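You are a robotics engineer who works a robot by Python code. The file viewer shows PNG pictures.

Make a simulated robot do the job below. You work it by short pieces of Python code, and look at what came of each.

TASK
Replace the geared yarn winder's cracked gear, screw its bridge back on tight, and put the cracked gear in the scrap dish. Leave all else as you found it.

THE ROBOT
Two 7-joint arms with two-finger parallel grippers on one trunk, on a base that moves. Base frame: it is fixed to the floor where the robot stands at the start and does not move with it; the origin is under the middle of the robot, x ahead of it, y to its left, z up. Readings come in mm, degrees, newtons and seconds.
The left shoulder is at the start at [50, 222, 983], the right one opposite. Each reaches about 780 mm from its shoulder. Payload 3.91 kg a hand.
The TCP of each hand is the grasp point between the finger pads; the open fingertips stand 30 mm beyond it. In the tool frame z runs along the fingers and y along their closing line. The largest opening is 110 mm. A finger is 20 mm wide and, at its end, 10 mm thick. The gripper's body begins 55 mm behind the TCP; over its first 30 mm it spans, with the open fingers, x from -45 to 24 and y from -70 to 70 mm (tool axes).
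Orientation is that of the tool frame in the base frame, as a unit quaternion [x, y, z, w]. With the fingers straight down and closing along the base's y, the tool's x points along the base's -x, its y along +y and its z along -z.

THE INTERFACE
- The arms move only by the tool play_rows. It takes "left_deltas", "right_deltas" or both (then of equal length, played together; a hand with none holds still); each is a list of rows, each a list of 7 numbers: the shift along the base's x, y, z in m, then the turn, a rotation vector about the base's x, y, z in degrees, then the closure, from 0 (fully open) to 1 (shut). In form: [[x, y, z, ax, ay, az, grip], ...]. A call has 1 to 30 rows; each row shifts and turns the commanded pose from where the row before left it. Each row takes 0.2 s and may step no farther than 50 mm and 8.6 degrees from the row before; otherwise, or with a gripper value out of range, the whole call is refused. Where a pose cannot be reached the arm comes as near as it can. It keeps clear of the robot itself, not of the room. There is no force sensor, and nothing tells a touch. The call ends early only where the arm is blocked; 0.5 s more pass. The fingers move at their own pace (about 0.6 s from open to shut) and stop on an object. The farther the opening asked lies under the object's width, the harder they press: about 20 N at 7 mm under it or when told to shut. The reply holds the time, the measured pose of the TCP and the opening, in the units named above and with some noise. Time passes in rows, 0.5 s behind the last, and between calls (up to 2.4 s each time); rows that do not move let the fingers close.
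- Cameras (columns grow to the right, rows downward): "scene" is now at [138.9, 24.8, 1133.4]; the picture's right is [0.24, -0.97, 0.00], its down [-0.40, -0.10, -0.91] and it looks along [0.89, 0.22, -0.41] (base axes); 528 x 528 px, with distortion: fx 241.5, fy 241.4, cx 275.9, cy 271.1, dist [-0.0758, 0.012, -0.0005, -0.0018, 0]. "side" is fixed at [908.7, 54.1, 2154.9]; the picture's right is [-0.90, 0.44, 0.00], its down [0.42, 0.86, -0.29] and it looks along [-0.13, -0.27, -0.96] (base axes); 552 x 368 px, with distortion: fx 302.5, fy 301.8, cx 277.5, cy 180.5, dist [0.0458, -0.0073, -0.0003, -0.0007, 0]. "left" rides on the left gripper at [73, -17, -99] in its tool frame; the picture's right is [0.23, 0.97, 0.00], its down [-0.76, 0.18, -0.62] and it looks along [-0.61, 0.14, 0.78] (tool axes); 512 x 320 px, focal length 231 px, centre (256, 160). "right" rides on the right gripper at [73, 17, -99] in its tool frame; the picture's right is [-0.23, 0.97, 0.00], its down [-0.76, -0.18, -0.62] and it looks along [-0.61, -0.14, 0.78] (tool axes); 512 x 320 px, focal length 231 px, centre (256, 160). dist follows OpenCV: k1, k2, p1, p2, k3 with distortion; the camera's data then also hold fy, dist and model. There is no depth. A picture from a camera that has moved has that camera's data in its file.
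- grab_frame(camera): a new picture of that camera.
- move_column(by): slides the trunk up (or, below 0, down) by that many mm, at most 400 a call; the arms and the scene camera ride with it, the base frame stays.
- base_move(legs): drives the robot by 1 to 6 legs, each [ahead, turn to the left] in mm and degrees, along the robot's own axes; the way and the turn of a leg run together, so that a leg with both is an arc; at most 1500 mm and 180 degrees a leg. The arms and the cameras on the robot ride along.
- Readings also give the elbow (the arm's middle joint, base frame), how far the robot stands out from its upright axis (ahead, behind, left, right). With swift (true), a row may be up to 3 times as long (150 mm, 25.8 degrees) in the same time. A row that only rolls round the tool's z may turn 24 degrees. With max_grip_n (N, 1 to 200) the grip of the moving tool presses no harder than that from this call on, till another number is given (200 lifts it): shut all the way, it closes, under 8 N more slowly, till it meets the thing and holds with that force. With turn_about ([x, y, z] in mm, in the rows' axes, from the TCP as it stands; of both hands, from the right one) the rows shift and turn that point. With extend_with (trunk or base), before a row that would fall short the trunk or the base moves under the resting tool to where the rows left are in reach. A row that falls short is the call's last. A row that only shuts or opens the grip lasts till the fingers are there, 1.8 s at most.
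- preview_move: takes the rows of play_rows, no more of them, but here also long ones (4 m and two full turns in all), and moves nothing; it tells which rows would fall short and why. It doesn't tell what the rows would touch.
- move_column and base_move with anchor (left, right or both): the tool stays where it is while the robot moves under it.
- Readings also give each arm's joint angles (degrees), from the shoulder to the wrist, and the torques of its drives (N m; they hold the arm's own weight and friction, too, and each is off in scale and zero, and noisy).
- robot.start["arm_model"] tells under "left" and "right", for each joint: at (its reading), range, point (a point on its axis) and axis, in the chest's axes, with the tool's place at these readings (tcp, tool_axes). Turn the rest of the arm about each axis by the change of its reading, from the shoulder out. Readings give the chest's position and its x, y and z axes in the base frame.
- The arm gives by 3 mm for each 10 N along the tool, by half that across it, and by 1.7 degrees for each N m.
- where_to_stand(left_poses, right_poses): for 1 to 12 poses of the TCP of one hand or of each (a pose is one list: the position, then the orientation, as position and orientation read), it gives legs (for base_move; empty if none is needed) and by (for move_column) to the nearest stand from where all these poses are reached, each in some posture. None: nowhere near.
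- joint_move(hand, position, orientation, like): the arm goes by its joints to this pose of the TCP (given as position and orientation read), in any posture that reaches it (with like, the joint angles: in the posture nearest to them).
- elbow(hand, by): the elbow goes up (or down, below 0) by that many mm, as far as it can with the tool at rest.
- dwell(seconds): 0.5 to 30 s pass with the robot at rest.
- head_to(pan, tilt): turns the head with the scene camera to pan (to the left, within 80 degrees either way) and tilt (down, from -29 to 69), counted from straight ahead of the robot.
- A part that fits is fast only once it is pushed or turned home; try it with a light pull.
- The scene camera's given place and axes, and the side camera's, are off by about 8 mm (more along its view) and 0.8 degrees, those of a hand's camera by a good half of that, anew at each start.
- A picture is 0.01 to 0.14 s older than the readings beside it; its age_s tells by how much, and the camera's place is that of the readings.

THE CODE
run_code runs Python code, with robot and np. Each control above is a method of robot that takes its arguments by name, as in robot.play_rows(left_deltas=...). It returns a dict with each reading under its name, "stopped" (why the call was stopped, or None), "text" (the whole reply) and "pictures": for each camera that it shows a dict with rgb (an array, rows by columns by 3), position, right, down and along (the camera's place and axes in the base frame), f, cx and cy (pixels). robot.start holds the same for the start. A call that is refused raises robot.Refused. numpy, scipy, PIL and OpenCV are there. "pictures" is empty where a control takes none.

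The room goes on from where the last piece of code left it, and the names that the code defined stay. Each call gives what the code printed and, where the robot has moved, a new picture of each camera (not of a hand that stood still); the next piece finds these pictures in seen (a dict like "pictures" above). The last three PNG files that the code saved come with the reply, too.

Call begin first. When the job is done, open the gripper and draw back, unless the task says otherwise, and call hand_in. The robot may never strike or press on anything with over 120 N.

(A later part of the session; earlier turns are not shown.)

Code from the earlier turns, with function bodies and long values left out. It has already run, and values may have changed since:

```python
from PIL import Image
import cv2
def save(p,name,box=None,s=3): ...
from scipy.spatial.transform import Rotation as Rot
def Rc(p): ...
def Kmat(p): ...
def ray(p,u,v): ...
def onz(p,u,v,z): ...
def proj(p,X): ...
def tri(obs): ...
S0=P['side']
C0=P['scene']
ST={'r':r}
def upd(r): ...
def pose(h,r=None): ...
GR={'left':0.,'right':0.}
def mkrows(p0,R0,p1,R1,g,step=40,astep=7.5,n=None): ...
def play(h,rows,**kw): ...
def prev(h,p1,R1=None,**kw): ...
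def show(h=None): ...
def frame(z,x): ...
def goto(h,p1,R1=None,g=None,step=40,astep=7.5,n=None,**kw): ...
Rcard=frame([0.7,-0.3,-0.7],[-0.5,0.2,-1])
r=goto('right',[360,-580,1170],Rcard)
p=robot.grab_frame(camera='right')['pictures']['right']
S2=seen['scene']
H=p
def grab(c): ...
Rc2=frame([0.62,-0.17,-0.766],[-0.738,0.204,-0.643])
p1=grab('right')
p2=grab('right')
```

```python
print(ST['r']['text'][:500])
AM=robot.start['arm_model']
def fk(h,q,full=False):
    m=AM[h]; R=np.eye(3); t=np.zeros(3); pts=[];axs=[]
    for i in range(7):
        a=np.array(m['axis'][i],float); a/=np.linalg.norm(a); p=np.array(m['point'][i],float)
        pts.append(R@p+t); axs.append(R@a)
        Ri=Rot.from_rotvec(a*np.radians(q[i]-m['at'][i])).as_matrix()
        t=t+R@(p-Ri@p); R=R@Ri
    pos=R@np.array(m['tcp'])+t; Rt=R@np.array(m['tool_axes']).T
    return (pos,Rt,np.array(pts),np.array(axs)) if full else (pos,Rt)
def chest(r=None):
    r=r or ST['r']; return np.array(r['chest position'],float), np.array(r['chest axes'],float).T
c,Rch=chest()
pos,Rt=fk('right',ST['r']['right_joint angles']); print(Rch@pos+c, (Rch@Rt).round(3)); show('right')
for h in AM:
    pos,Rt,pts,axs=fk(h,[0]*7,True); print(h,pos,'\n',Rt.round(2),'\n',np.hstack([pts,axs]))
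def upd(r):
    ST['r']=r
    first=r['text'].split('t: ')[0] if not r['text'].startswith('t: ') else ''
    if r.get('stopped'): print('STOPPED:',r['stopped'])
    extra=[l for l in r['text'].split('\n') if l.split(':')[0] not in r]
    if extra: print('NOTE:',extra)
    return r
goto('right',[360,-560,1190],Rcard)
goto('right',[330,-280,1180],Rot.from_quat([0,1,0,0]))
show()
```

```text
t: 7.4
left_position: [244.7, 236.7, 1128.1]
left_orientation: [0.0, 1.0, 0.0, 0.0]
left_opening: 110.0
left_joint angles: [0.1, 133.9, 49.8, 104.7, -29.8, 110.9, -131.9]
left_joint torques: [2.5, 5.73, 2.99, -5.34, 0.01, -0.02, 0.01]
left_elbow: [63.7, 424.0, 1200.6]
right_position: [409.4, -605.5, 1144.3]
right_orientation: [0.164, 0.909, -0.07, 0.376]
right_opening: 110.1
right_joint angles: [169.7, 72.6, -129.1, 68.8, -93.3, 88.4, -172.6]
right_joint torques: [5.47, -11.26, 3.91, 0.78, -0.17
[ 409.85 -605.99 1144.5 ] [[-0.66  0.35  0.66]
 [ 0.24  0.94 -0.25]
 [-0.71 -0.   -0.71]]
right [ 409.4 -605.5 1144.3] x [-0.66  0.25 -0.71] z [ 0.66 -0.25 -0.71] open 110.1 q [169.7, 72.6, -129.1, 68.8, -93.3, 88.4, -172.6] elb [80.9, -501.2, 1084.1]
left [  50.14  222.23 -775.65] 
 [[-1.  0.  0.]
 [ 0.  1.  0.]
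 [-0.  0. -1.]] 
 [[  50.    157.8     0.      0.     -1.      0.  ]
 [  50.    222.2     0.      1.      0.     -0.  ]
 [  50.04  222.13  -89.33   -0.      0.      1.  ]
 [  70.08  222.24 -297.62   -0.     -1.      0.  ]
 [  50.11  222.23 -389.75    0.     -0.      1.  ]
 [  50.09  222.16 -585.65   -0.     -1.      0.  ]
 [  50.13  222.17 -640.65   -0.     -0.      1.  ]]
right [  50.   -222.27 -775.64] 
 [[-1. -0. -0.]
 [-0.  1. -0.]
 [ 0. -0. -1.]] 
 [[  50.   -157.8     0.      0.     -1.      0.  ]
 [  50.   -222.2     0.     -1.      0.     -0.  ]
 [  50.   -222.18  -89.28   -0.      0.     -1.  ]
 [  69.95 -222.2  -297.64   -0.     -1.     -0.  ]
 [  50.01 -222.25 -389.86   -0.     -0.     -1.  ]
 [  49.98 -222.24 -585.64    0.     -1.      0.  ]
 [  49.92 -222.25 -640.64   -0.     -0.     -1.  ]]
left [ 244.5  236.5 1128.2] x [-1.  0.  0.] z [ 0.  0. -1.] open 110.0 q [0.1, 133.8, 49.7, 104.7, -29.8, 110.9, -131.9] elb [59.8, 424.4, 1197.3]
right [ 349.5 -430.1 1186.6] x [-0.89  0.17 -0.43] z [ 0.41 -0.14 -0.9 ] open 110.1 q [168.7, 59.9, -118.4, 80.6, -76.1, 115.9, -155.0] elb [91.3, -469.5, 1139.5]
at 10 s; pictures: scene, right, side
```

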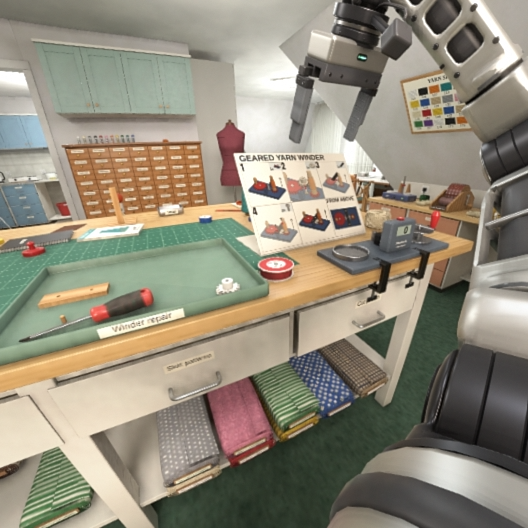

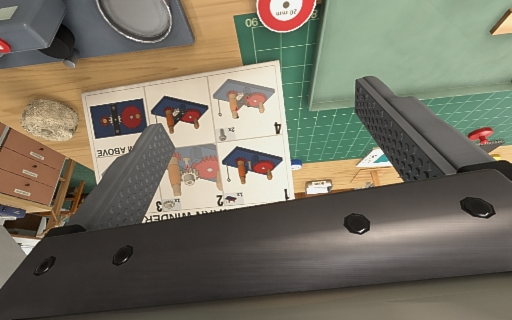

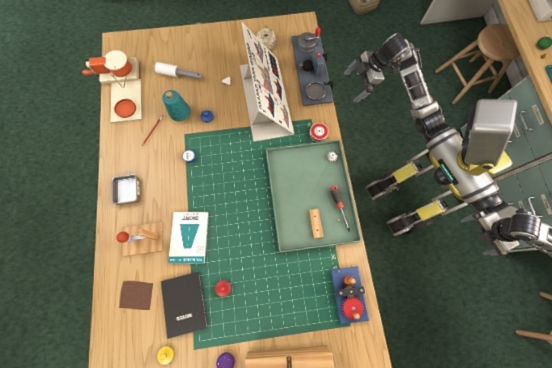

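```python
print(ST['r']['text'][-600:]); print(ST['r'].keys())
save(seen['right']['rgb'][::-1,::-1][100:280,220:450].copy(),'a.png',None,6)
from scipy.optimize import least_squares
def ik(h,p,R,q0=None,r=None,ch=None,w=0.02,nrand=0,margin=3):
    c,Rch=ch if ch is not None else chest(r)
    pc=Rch.T@(np.array(p,float)-c); Rt=Rch.T@R.as_matrix()
    rg=np.array(AM[h]['range']); lo=rg[:,0]+margin; hi=rg[:,1]-margin
    q0=np.array(ST['r'][h+'_joint angles'] if q0 is None else q0,float)
    def f(q,ww):
        a,B=fk(h,q); return np.r_[a-pc, 3*Rot.from_matrix(B@Rt.T).as_rotvec(degrees=True), ww*(q-q0)]
    best=None
    starts=[np.clip(q0,lo+.1,hi-.1)]+[lo+(hi-lo)*np.random.rand(7) for i in range(nrand)]
    for s in starts:
        o=least_squares(f,s,bounds=(lo,hi),args=(w,)); 
        if best is None or o.cost<best.cost: best=o
    return best.x, np.linalg.norm(best.fun[:6])
r=upd(robot.move_column(by=250)); print(r['text'])
```

```text
.0]
right_joint torques: [5.36, -7.3, 2.94, -1.15, -0.26, -0.47, -0.01]
right_elbow: [91.3, -469.5, 1139.5]
right hand out of reach, approached as far as the arm can: row 4 (row 4: joint 1, 6 at its end (1 is at the shoulder); short by 12.0 mm and 2.0 degrees)
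right joints allow a turn about the tool's z of: [320.0, -10.0]
trunk travel left (down, up): [-225.0, 257.0]
robot x, y, heading: [-1.2, -0.7, -0.1]
stands out: [383.0, 293.0, 500.0, 537.0]
chest position: [0.5, 0.8, 981.5]
chest axes: [[1.0, -0.0001, 0.0001], [0.0001, 1.0, 0.0003], [-0.0001, -0.0003, 1.0]]
head pan, tilt: [-45.0, 25.0]
dict_keys(['stopped', 'text', 't', 'left_position', 'left_orientation', 'left_opening', 'left_joint angles', 'left_joint torques', 'left_elbow', 'right_position', 'right_orientation', 'right_opening', 'right_joint angles', 'right_joint torques', 'right_elbow', 'right hand out of reach, approached as far as the arm can', "right joints allow a turn about the tool's z of", 'trunk travel left (down, up)', 'robot x, y, heading', 'stands out', 'chest position', 'chest axes', 'head pan, tilt', 'pictures'])
t: 13.2
left_position: [244.8, 237.4, 1376.6]
left_orientation: [0.0, 1.0, 0.0, 0.0]
left_opening: 110.0
left_joint angles: [0.0, 133.7, 49.9, 105.0, -29.9, 110.8, -131.7]
left_joint torques: [2.33, 5.9, 3.25, -5.83, 0.11, 0.03, -0.04]
left_elbow: [65.2, 428.8, 1450.0]
right_position: [350.8, -430.6, 1436.4]
right_orientation: [0.098, 0.97, -0.049, 0.218]
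right_opening: 110.1
right_joint angles: [169.7, 59.9, -119.9, 80.9, -75.5, 115.2, -155.0]
right_joint torques: [5.18, -8.08, 2.98, -1.27, -0.21, -0.31, -0.01]
right_elbow: [89.6, -471.7, 1391.6]
trunk travel left (down, up): [-475.0, 7.0]
robot x, y, heading: [-1.2, -0.7, -0.1]
stands out: [384.0, 293.0, 501.0, 536.0]
chest position: [0.1, 1.8, 1232.2]
chest axes: [[1.0, 0.0, -0.0001], [0.0, 1.0, -0.0001], [0.0001, 0.0001, 1.0]]
head pan, tilt: [-45.0, 25.0]
at 13 s; pictures: scene, right, left, side, a.png
```

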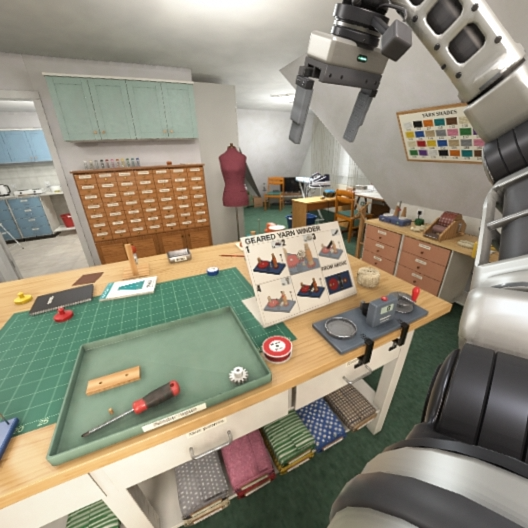

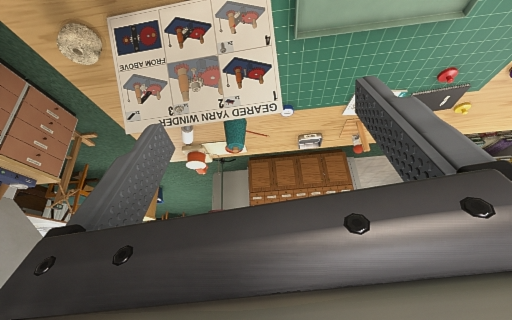

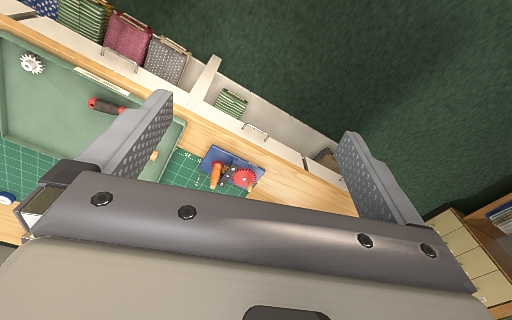

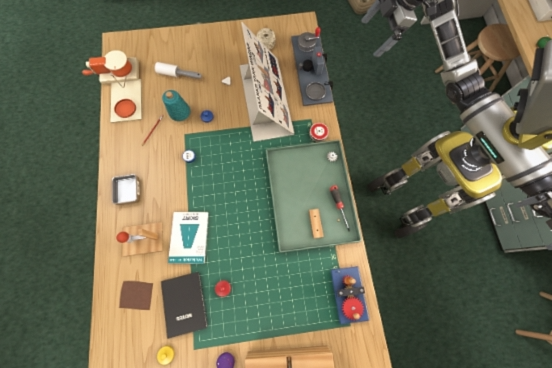

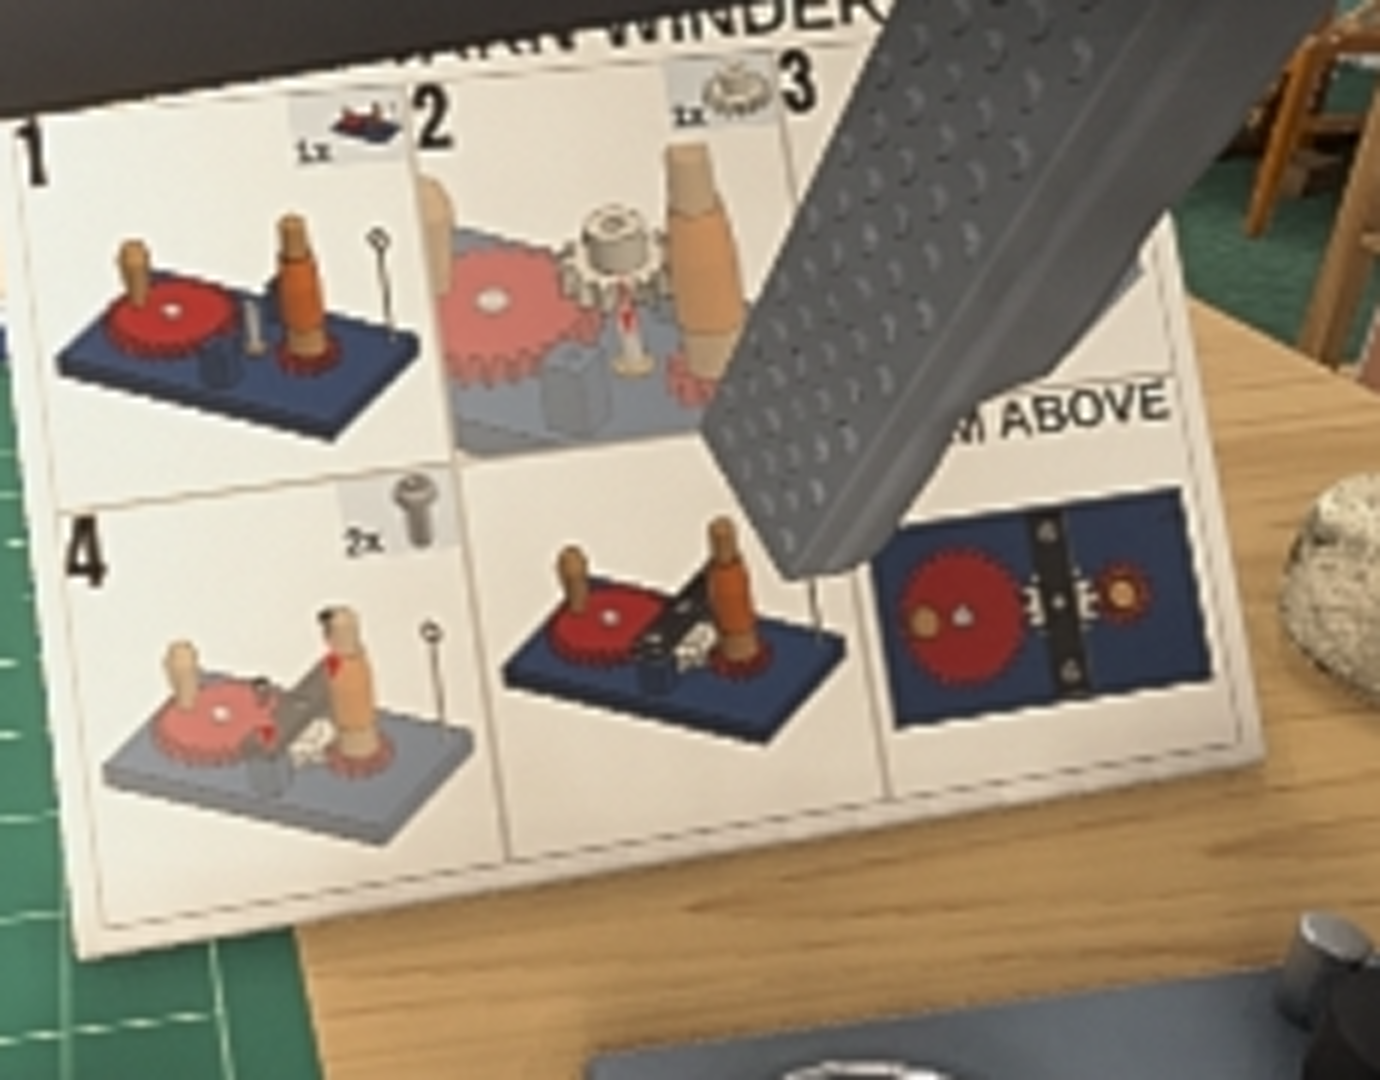

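```python
KNOWN=set(robot.start.keys())
def upd(r):
    ST['r']=r
    if r.get('stopped'): print('STOPPED:',r['stopped'])
    for k in r:
        if k not in KNOWN and 'joints allow' not in k: print('NOTE:',k,r[k])
    return r
SS=seen['side']
print(onz(SS,374,192,60),onz(SS,402,225,60))
DOWN=Rot.from_quat([0,1,0,0])
for h,s in (('left',1),('right',-1)):
    for q0 in ([40,40,0,70,0,-90,0],[60,60,-45,70,0,-90,0],[60,60,45,70,0,-90,0]):
        q,e=ik(h,[360,s*200,1130],DOWN,q0); print(h,q.round(0),round(e,2),fk(h,q,True)[2][3]+chest()[0])
```

```text
[  45.22 -149.12   60.  ] [ -3.81 135.93  60.  ]
left [  81.   51.  -61.  121.   97. -112.   70.] 0.03 [ 250.78  443.58 1209.99]
left [  81.   51.  -61.  121.   97. -112.   70.] 0.02 [ 250.79  443.57 1210.01]
left [  81.   51.  -61.  121.   97. -112.   70.] 0.04 [ 250.77  443.58 1209.97]
right [  81.   51.  -60.  121.   97. -112.   70.] 0.04 [ 248.19 -442.31 1209.85]
right [  81.   51.  -60.  121.   97. -112.   70.] 0.02 [ 248.2  -442.31 1209.88]
right [  81.   51.  -60.  121.   97. -112.   70.] 0.04 [ 248.19 -442.32 1209.84]
at 13 s; pictures: none, as the robot has not moved
```

```python
def jm(h,p,R,like=None):
    kw={} if like is None else {'like':[float(x) for x in like]}
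    return upd(robot.joint_move(hand=h,position=[float(x) for x in p],orientation=[float(x) for x in R.as_quat()],**kw))
q,e=ik('right',[370,-200,1170],DOWN,[90,55,-80,110,-70,105,-110],margin=8); print(q,e)
jm('right',[370,-200,1170],DOWN,q)
q,e=ik('left',[370,200,1170],DOWN,[90,55,-80,110,-70,105,-110],margin=8); print(q,e)
jm('left',[370,200,1170],DOWN,q)
r=upd(robot.head_to(pan=0,tilt=50))
show(); print(r['stands out'])
```

```text
[  99.76   52.26  -75.59  115.83  -74.42  107.   -113.31] 0.0011776849516732188
[  99.32   51.98  -75.27  116.06  -74.6   107.   -112.86] 0.00112570760552375
left [ 369.3  201.2 1171. ] x [-1. -0.  0.] z [-0.   -0.01 -1.  ] open 110.0 q [100.9, 52.2, -76.6, 115.5, -73.6, 106.5, -113.2] elb [244.6, 445.6, 1271.5]
right [ 370.1 -200.3 1169. ] x [-1.  0. -0.] z [ 0.  0. -1.] open 110.1 q [101.1, 52.1, -76.8, 115.7, -73.9, 106.4, -113.2] elb [246.7, -444.8, 1272.0]
[415.0, 293.0, 510.0, 510.0]
at 22 s; pictures: scene, right, left, side
```

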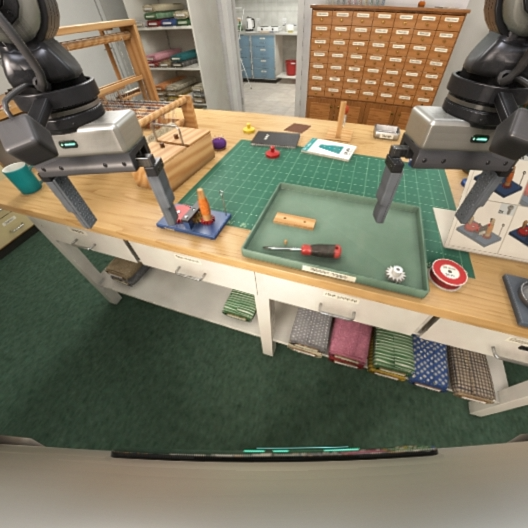

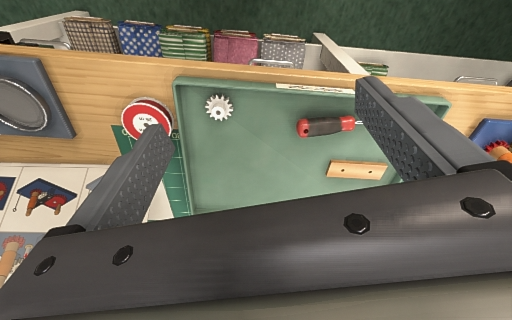

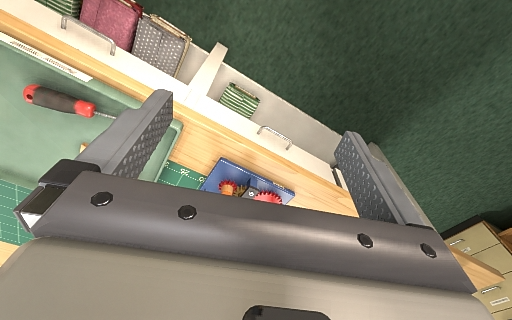

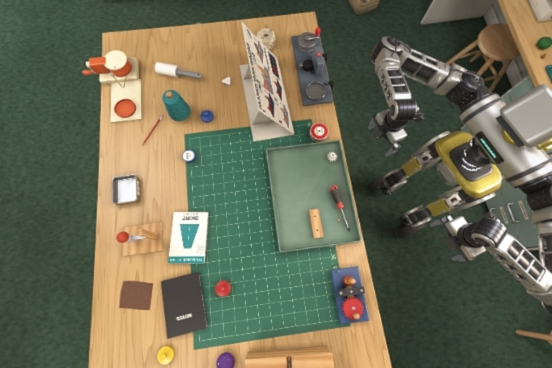

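```python
TH=np.radians(-18.3)
U=np.array([np.cos(TH),np.sin(TH),0]); V=np.array([-np.sin(TH),np.cos(TH),0]); Z=np.array([0,0,1.])
def uvz(X): X=np.array(X,float); return np.array([X@U,X@V,X[2]])
def W(u,v,z): return u*U+v*V+z*Z
S3=seen['scene']
for n,uv in [('loom',(196,221)),('loom2',(140,213)),('mug',(112,230)),('box',(228,242)),('box2',(201,236)),('corner',(70,231))]:
    print(n,uvz(onz(C0,*uv,890)))
print('edge',uvz(onz(S3,100,228,890)),uvz(onz(S3,440,304,890)))
save(S3,'a.png',(0,0,330,300),4)
```

```text
loom [873.05 987.57 890.  ]
loom2 [ 856.21 1444.83  890.  ]
mug [ 574.24 1171.75  890.  ]
box [703.1  627.27 890.  ]
box2 [706.26 765.17 890.  ]
corner [ 468.75 1329.16  890.  ]
edge [469.99 706.9  890.  ] [ 498.57 -225.21  890.  ]
at 22 s; pictures: a.png
```

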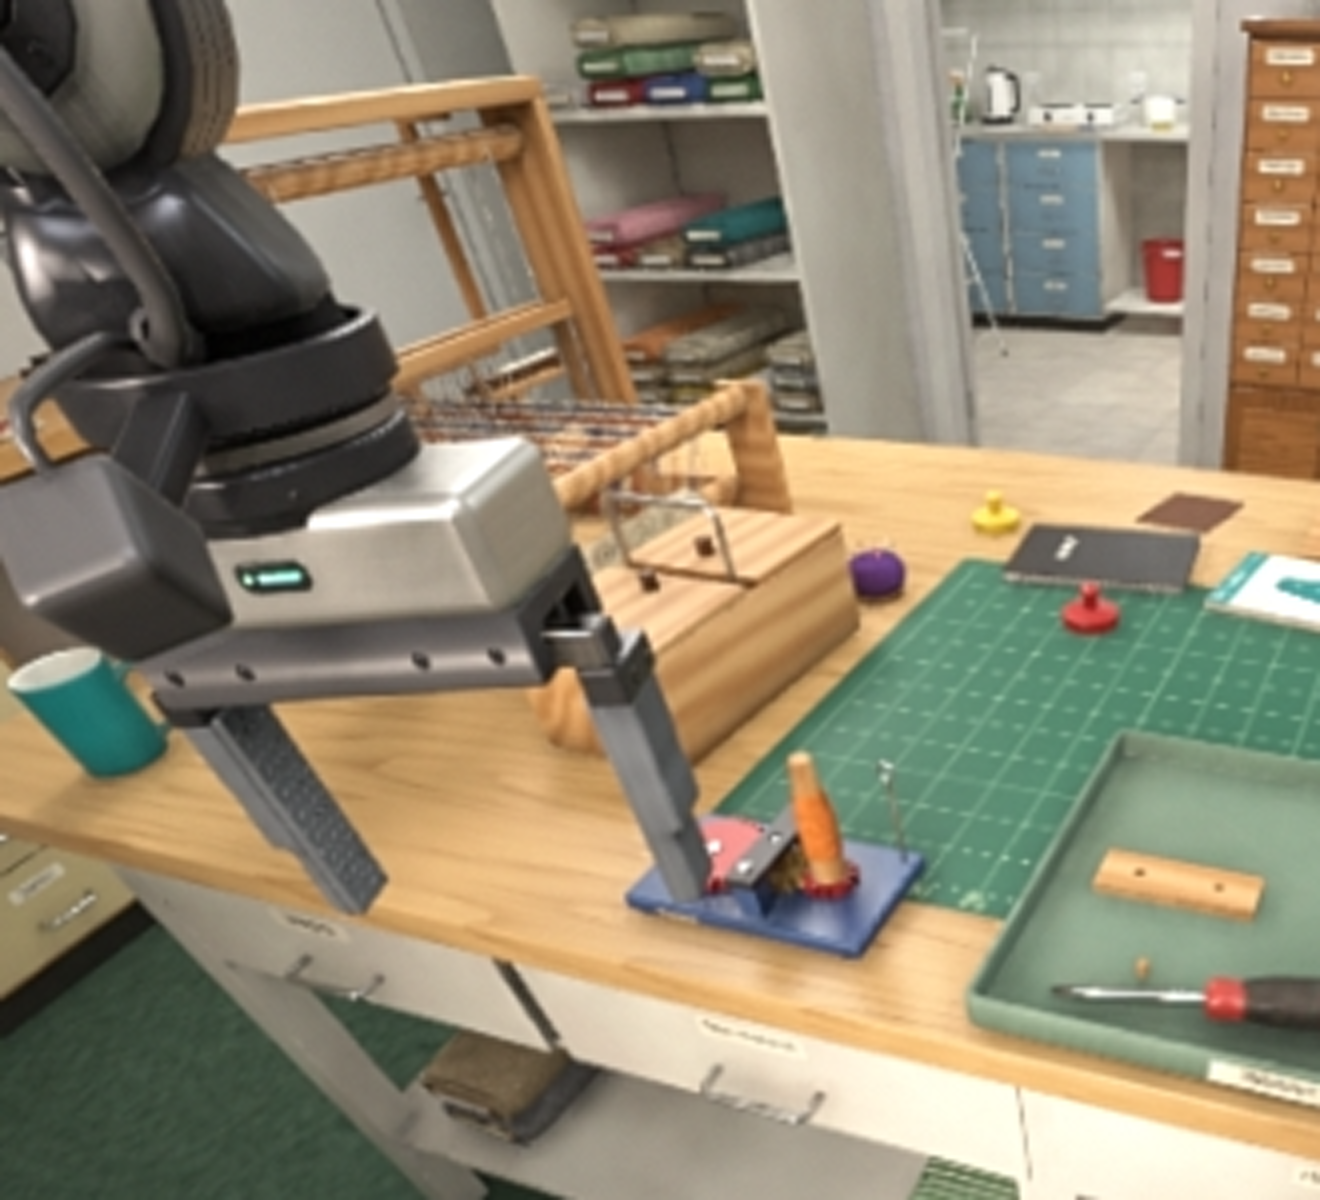

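```python
r=upd(robot.base_move(legs=[[0,48.3],[400,0],[0,-66.6]]))
print(r['robot x, y, heading'],r['stands out'],uvz(r['chest position'])); show()
```

```text
[271.0, 294.3, -20.1] [415.0, 293.0, 509.0, 509.0] [ 165.83  361.98 1230.7 ]
left [ 687.1  350.4 1170.6] x [-0.94  0.35  0.01] z [-0.    0.01 -1.  ] open 110.0 q [100.9, 51.7, -76.6, 115.5, -73.9, 106.8, -113.3] elb [653.5, 624.0, 1273.4]
right [ 548.8  -23.7 1170.3] x [-0.94  0.35 -0.  ] z [ 0. -0. -1.] open 110.1 q [101.1, 52.1, -76.7, 115.7, -73.8, 106.5, -113.0] elb [344.5, -212.0, 1271.9]
at 29 s; pictures: scene, right, left, side
```

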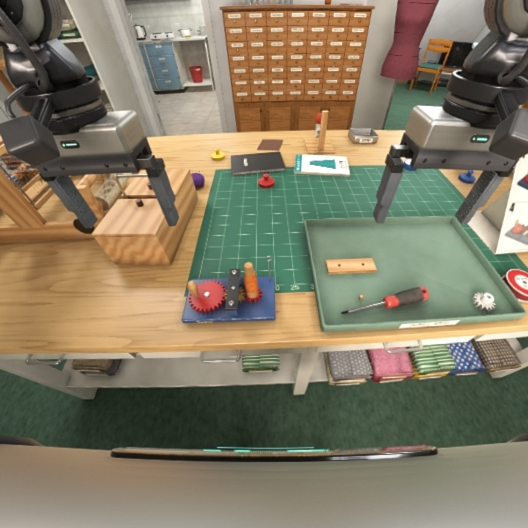

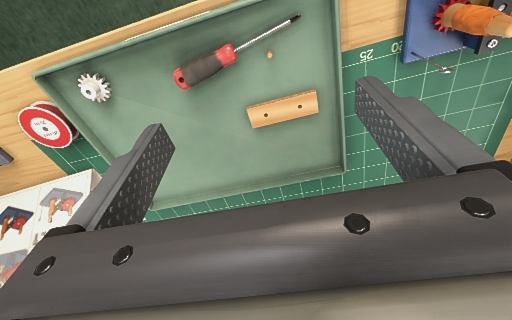

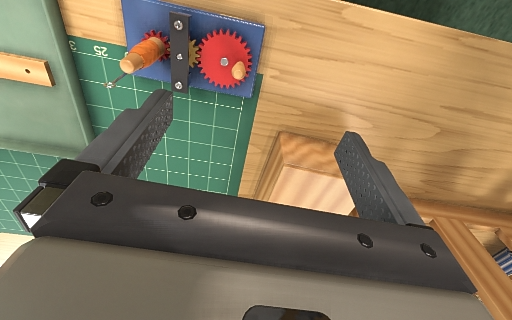

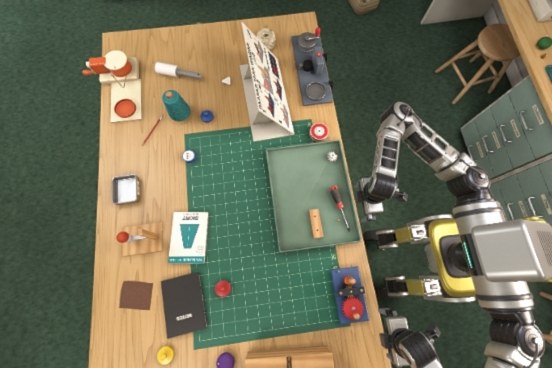

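```python
L0=seen['left'];S4=seen['scene']
print('screw near',uvz(tri([(L0,178,25),(S4,231,302.5)])[0]),'screw far',uvz(tri([(L0,179,85),(S4,234.5,273)])[0]),'spindle',uvz(tri([(L0,127,66),(S4,248,264)])[0]))
def Rdown(az=0,tilt=0,side=0):
    # az: direction of tool x, 0 = toward the robot (-U), positive counter-clockwise from above; tilt>0: fingers lean away from the camera's side
    a=np.radians(az); x=-(np.cos(a)*U+np.sin(a)*V)
    R=frame([0,0,-1],x)
    return R*Rot.from_euler('y',-tilt,degrees=True)*Rot.from_euler('x',side,degrees=True)
def aim(h,target,R,off,**kw):
    return goto(h,np.array(target)-R.apply(off),R,**kw)
WC=W(578,440,935)
DB={'left':[],'right':[]}
def snap(h):
    r=upd(robot.grab_frame(camera=h)) if False else robot.grab_frame(camera=h)
    p=r['pictures'][h]; p['hand']=h; DB[h].append(p); return p
aim('left',WC,Rdown(0),[0,0,135]); a=snap('left'); show('left')
aim('left',WC,Rdown(-50),[0,0,135]); b=snap('left'); show('left')
save(a,'a.png',(100,0,420,200),5); save(b,'b.png',(100,0,420,200),5)
print(robot.grab_frame(camera='left').keys())
```

```text
screw near [538.39 441.57 940.73] screw far [619.04 440.68 932.42] spindle [ 576.72  403.11 1006.63]
left [ 688.4  236.2 1067.4] x [-0.95  0.32 -0.  ] z [ 0. -0. -1.] open 110.0 q [93.3, 32.1, -89.2, 106.1, -86.7, 91.7, -104.3] elb [689.4, 524.0, 1246.9]
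left [ 686.   237.2 1071.7] x [-0.38  0.93 -0.  ] z [-0. -0. -1.] open 110.0 q [92.3, 32.5, -87.1, 106.7, -86.9, 93.1, -153.4] elb [689.3, 524.7, 1245.6]
dict_keys(['stopped', 'text', 'taken', 'pictures'])
at 33 s; pictures: scene, left, side, a.png, b.png
```

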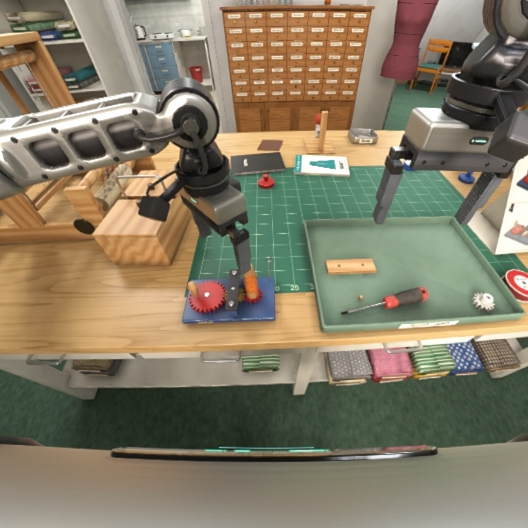

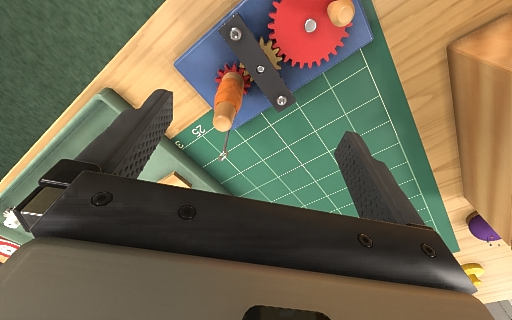

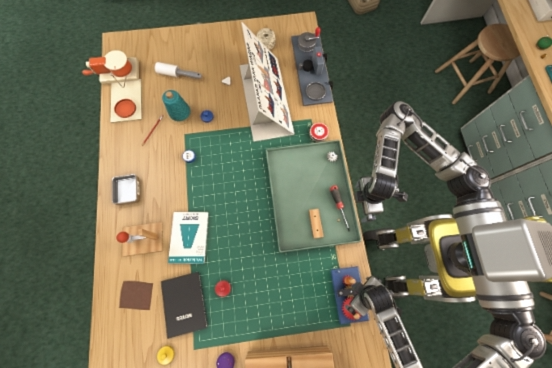

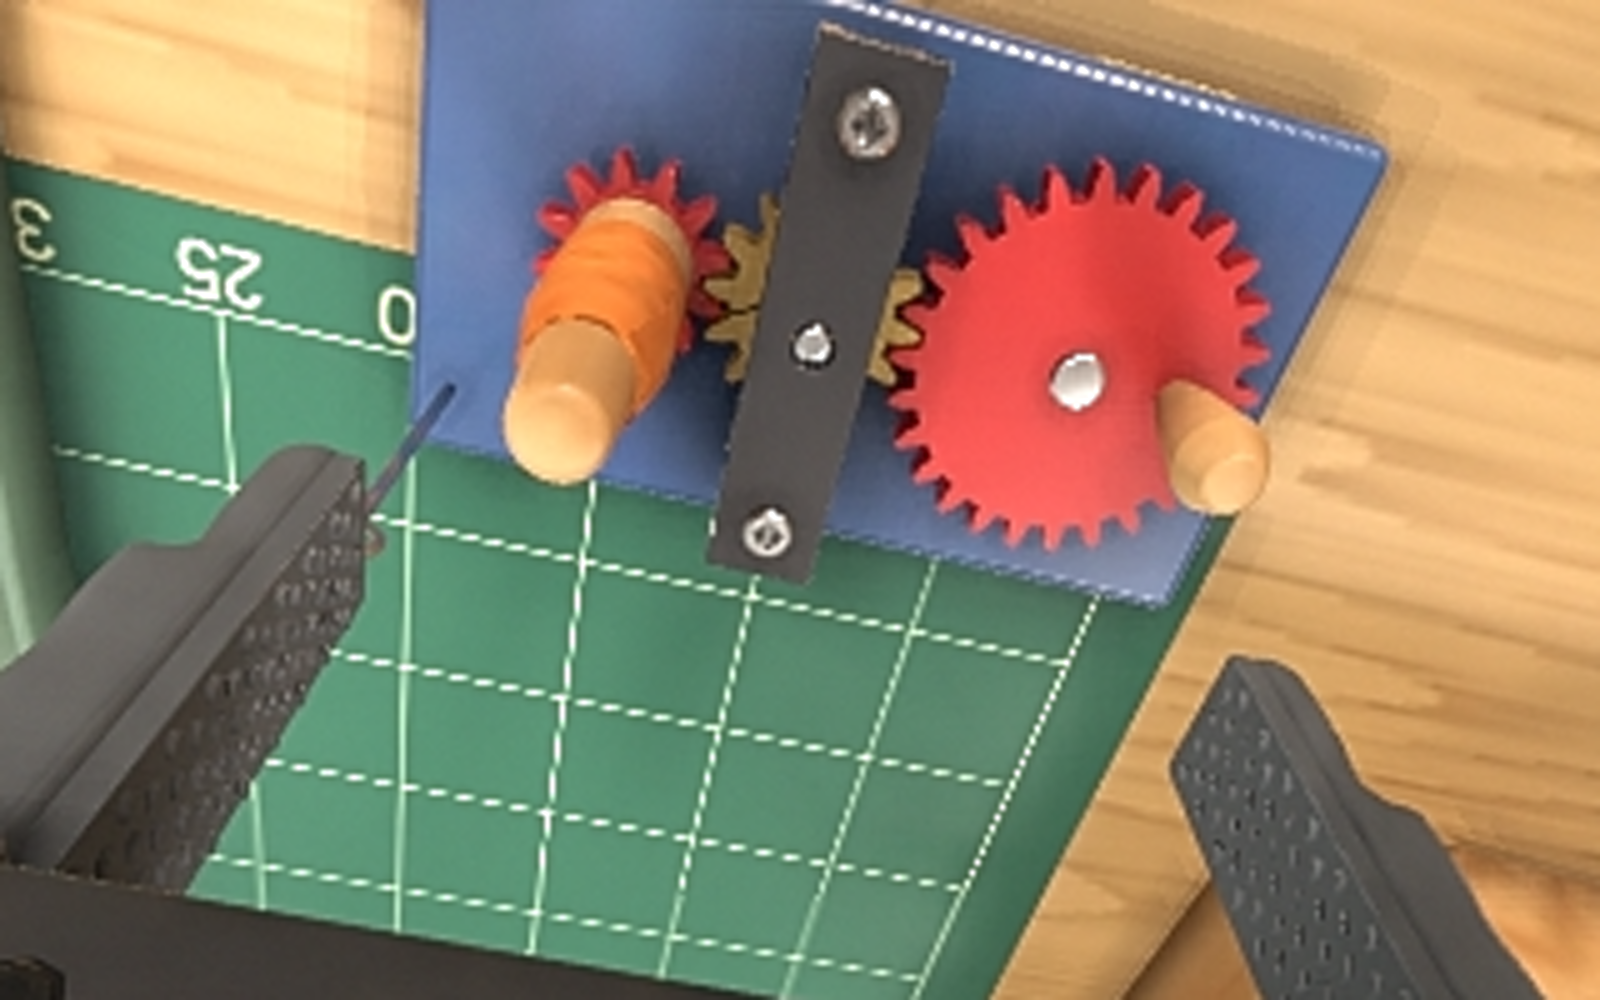

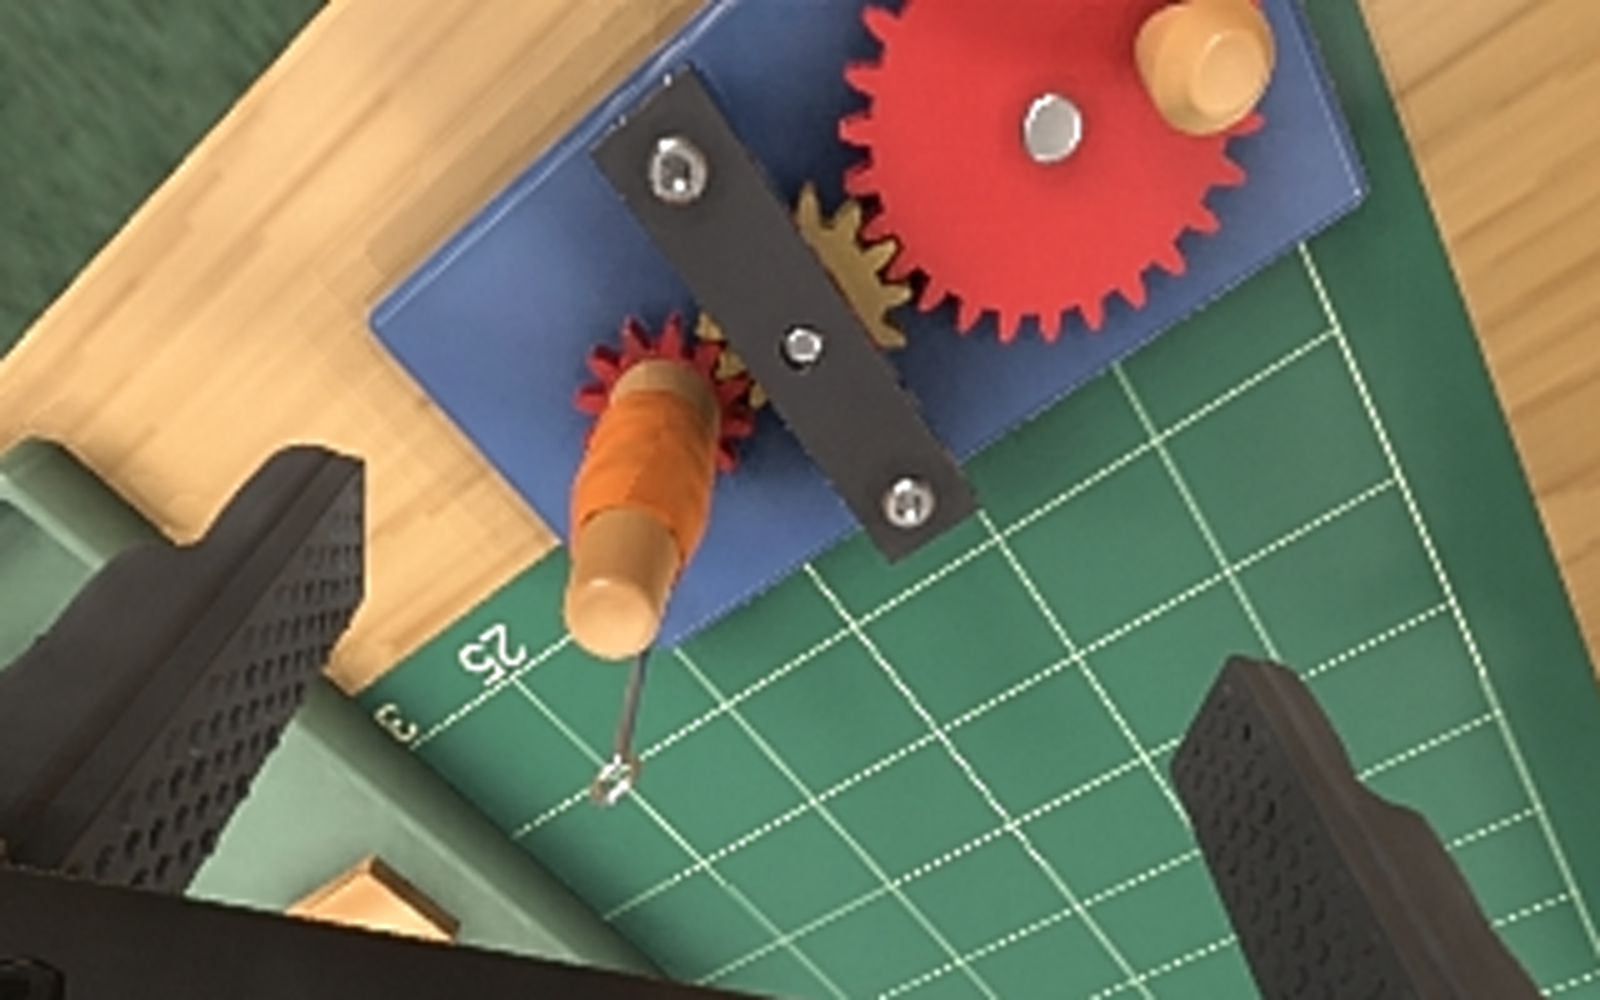

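```python
for i in range(4):
    r=upd(robot.dwell(seconds=0.5)); print(r['t'],r['left_position'],r['left_orientation'],r['chest position'],r['robot x, y, heading'])
    p=grab('left'); print('   ',p['position'],np.array(p['along']).round(4).tolist(),p['age_s'])
print(robot.grab_frame(camera='left')['text'])
DB={'left':[],'right':[]}
def settle(t=0.5): return upd(robot.dwell(seconds=t))
for az,tilt,off in [(-50,0,[0,0,135]),(0,0,[-20,0,150]),(50,0,[0,0,135]),(100,0,[0,0,135]),(150,0,[0,0,135]),(195,0,[0,0,135])]:
    aim('left',WC,Rdown(az,tilt),off); settle(); snap('left'); show('left')
def sheet(ps,name,box=(0,0,512,220),s=1.5,cols=2):
    ims=[cv2.resize(p['rgb'][box[1]:box[3],box[0]:box[2]],None,fx=s,fy=s,interpolation=cv2.INTER_CUBIC) for p in ps]
    while len(ims)%cols: ims.append(ims[0]*0)
    Image.fromarray(np.vstack([np.hstack(ims[i:i+cols]) for i in range(0,len(ims),cols)])).save(name)
sheet(DB['left'],'a.png')
```

```text
33.1 [685.5, 237.3, 1071.6] [0.558, 0.83, -0.002, 0.001] [271.8, 291.3, 1232.4] [271.0, 294.3, -20.1]
    [ 642.9  297.9 1170.5] [0.3594, -0.5123, -0.7799] 0.03
33.6 [685.6, 237.4, 1071.6] [0.558, 0.83, -0.002, 0.001] [271.8, 291.3, 1232.4] [271.0, 294.3, -20.1]
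    [ 642.9  297.9 1170.5] [0.3598, -0.5121, -0.7799] 0.042
34.1 [685.6, 237.4, 1071.7] [0.558, 0.83, -0.002, 0.001] [271.8, 291.3, 1232.4] [271.0, 294.3, -20.1]
    [ 642.9  297.9 1170.5] [0.3599, -0.5121, -0.7799] 0.02
34.6 [685.6, 237.3, 1071.6] [0.558, 0.83, -0.002, 0.001] [271.8, 291.3, 1232.4] [271.0, 294.3, -20.1]
    [ 642.9  297.9 1170.5] [0.3598, -0.5121, -0.7799] 0.032
taken
left [ 685.4  235.7 1070.8] x [-0.37  0.93  0.01] z [ 0.    0.01 -1.  ] open 110.0 q [92.3, 31.9, -87.3, 106.2, -87.1, 93.4, -153.6] elb [690.5, 523.0, 1243.9]
left [ 669.7  242.2 1084.9] x [-0.95  0.32 -0.  ] z [ 0. -0. -1.] open 110.0 q [94.9, 33.2, -87.3, 110.4, -84.4, 93.5, -100.8] elb [689.3, 530.1, 1256.3]
left [ 686.9  236.2 1070.8] x [-0.85 -0.53 -0.  ] z [ 0.  0. -1.] open 110.0 q [95.4, 32.1, -90.5, 106.3, -85.0, 91.0, -54.0] elb [687.9, 525.6, 1253.1]
left [ 687.2  236.4 1070. ] x [-0.15 -0.99  0.  ] z [-0.  0. -1.] open 110.0 q [95.7, 32.2, -91.0, 106.2, -84.7, 90.7, -4.1] elb [687.6, 525.2, 1254.4]
left [ 688.   238.2 1069.6] x [ 0.67 -0.75 -0.  ] z [-0. -0. -1.] open 110.0 q [97.5, 32.4, -92.9, 106.3, -83.5, 89.2, 45.7] elb [688.8, 529.1, 1261.5]
left [ 685.   235.9 1071.2] x [ 1.   -0.06 -0.  ] z [ 0.  0. -1.] open 110.0 q [99.1, 31.7, -94.9, 106.3, -82.7, 87.9, 90.8] elb [689.2, 522.3, 1268.7]
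at 47 s; pictures: scene, left, side, a.png
```

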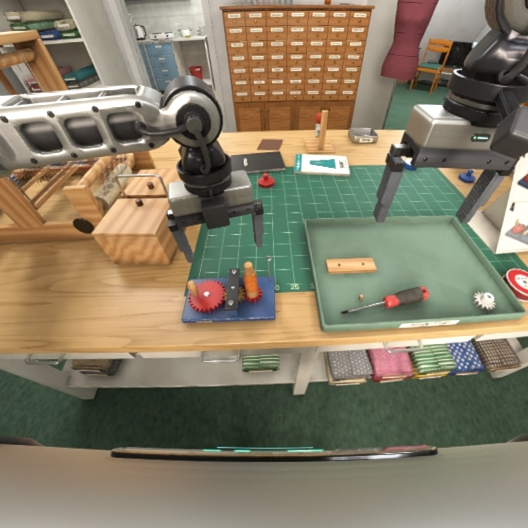

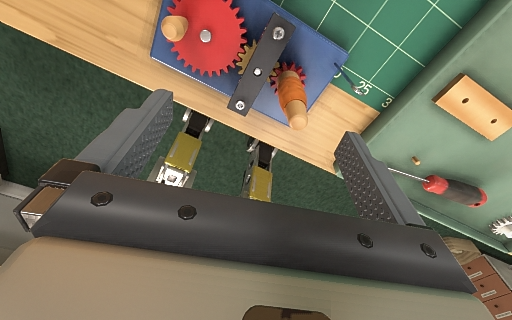

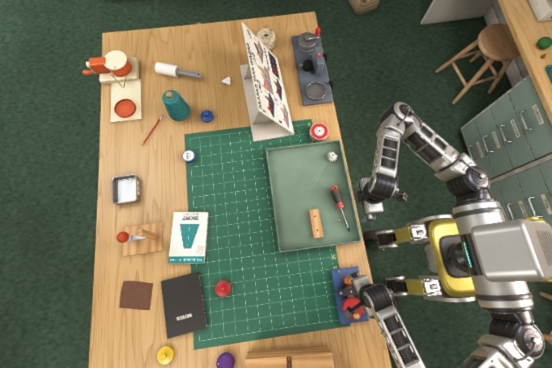

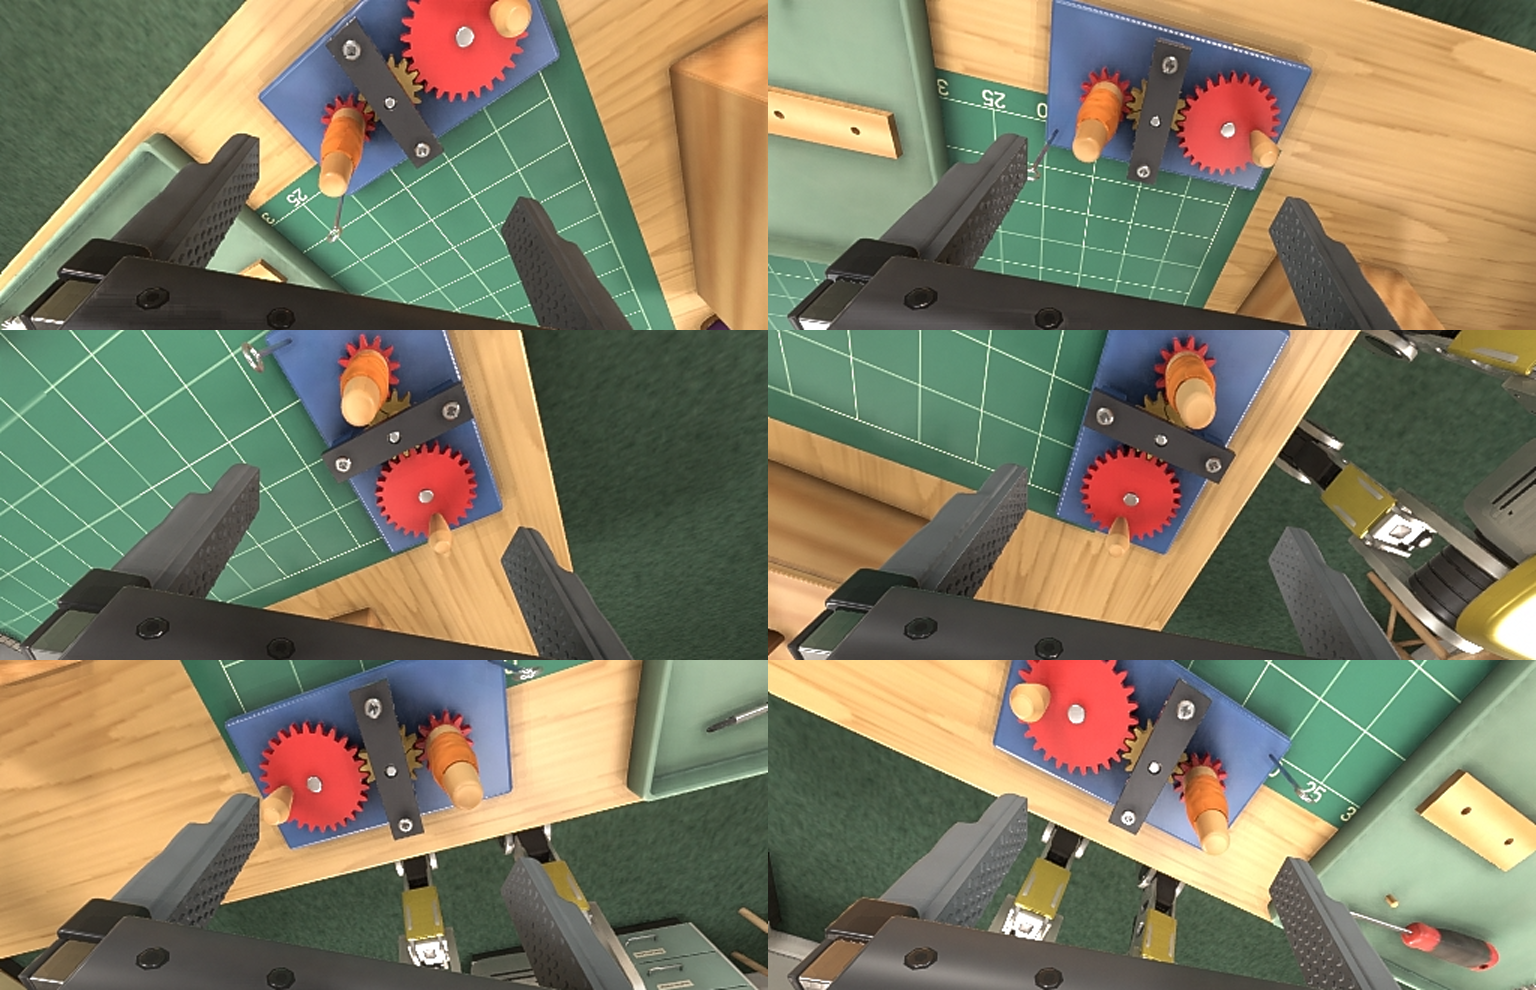

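```python
for az,tilt,side,off in [(150,25,0,[-30,0,170]),(100,0,-25,[-20,30,175]),(60,-20,0,[-20,-40,170]),(20,0,25,[-20,0,175]),(0,30,0,[0,60,170]),(-40,30,0,[-40,-20,170]),(-20,0,-25,[-20,0,175]),(0,0,0,[20,-60,230])]:
    aim('left',WC,Rdown(az,tilt,side),off); settle(); snap('left'); show('left')
sheet(DB['left'][6:],'a.png')
```

```text
left [ 755.2  161.8 1074.7] x [ 0.6  -0.68 -0.42] z [-0.28  0.31 -0.91] open 110.0 q [95.1, -2.2, -99.2, 41.8, -72.9, 111.4, 16.5] elb [662.2, 352.5, 1257.8]
left [ 782.6  200.6 1080.3] x [-0.15 -0.99 -0.  ] z [-0.41  0.06 -0.91] open 110.0 q [91.8, 11.6, -89.2, 47.9, -70.4, 108.2, -38.4] elb [686.2, 419.1, 1242.3]
left [ 689.3  294.5 1102.6] x [-0.7  -0.63  0.34] z [-0.25 -0.23 -0.94] open 110.0 q [86.9, 49.7, -77.0, 108.6, -71.5, 90.1, -57.6] elb [662.3, 614.8, 1225.3]
left [ 664.9  309.3 1091.6] x [-1.   -0.03 -0.  ] z [ 0.01 -0.42 -0.91] open 110.0 q [82.4, 62.9, -74.4, 129.7, -86.3, 74.3, -91.6] elb [626.1, 671.1, 1219.8]
left [ 587.5  206.3 1083.1] x [-0.82  0.27 -0.5 ] z [ 0.48 -0.16 -0.86] open 110.0 q [97.6, 17.9, -91.3, 133.9, -110.9, 99.6, -63.9] elb [688.7, 453.8, 1263.1]
NOTE: left hand out of reach, approached as far as the arm can row 3 (row 3: joint 4 at its end (1 is at the shoulder); short by 22.0 mm and 6.0 degrees)
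left [ 609.   257.  1075.3] x [-0.73  0.47 -0.49] z [ 0.41 -0.27 -0.87] open 110.0 q [96.6, 37.2, -92.8, 143.9, -115.6, 88.7, -84.9] elb [684.0, 551.7, 1256.3]
left [ 624.1  191.7 1095.4] x [-0.78  0.62  0.  ] z [ 0.26  0.33 -0.91] open 110.0 q [109.0, 6.0, -101.4, 102.1, -79.8, 101.8, -105.7] elb [662.7, 395.0, 1325.2]
left [ 723.5  285.  1164.1] x [-0.95  0.32 -0.01] z [ 0.01 -0.   -1.  ] open 110.0 q [113.6, 39.0, -96.9, 101.2, -70.8, 94.3, -116.3] elb [663.3, 565.9, 1322.9]
at 64 s; pictures: scene, left, side, a.png
```

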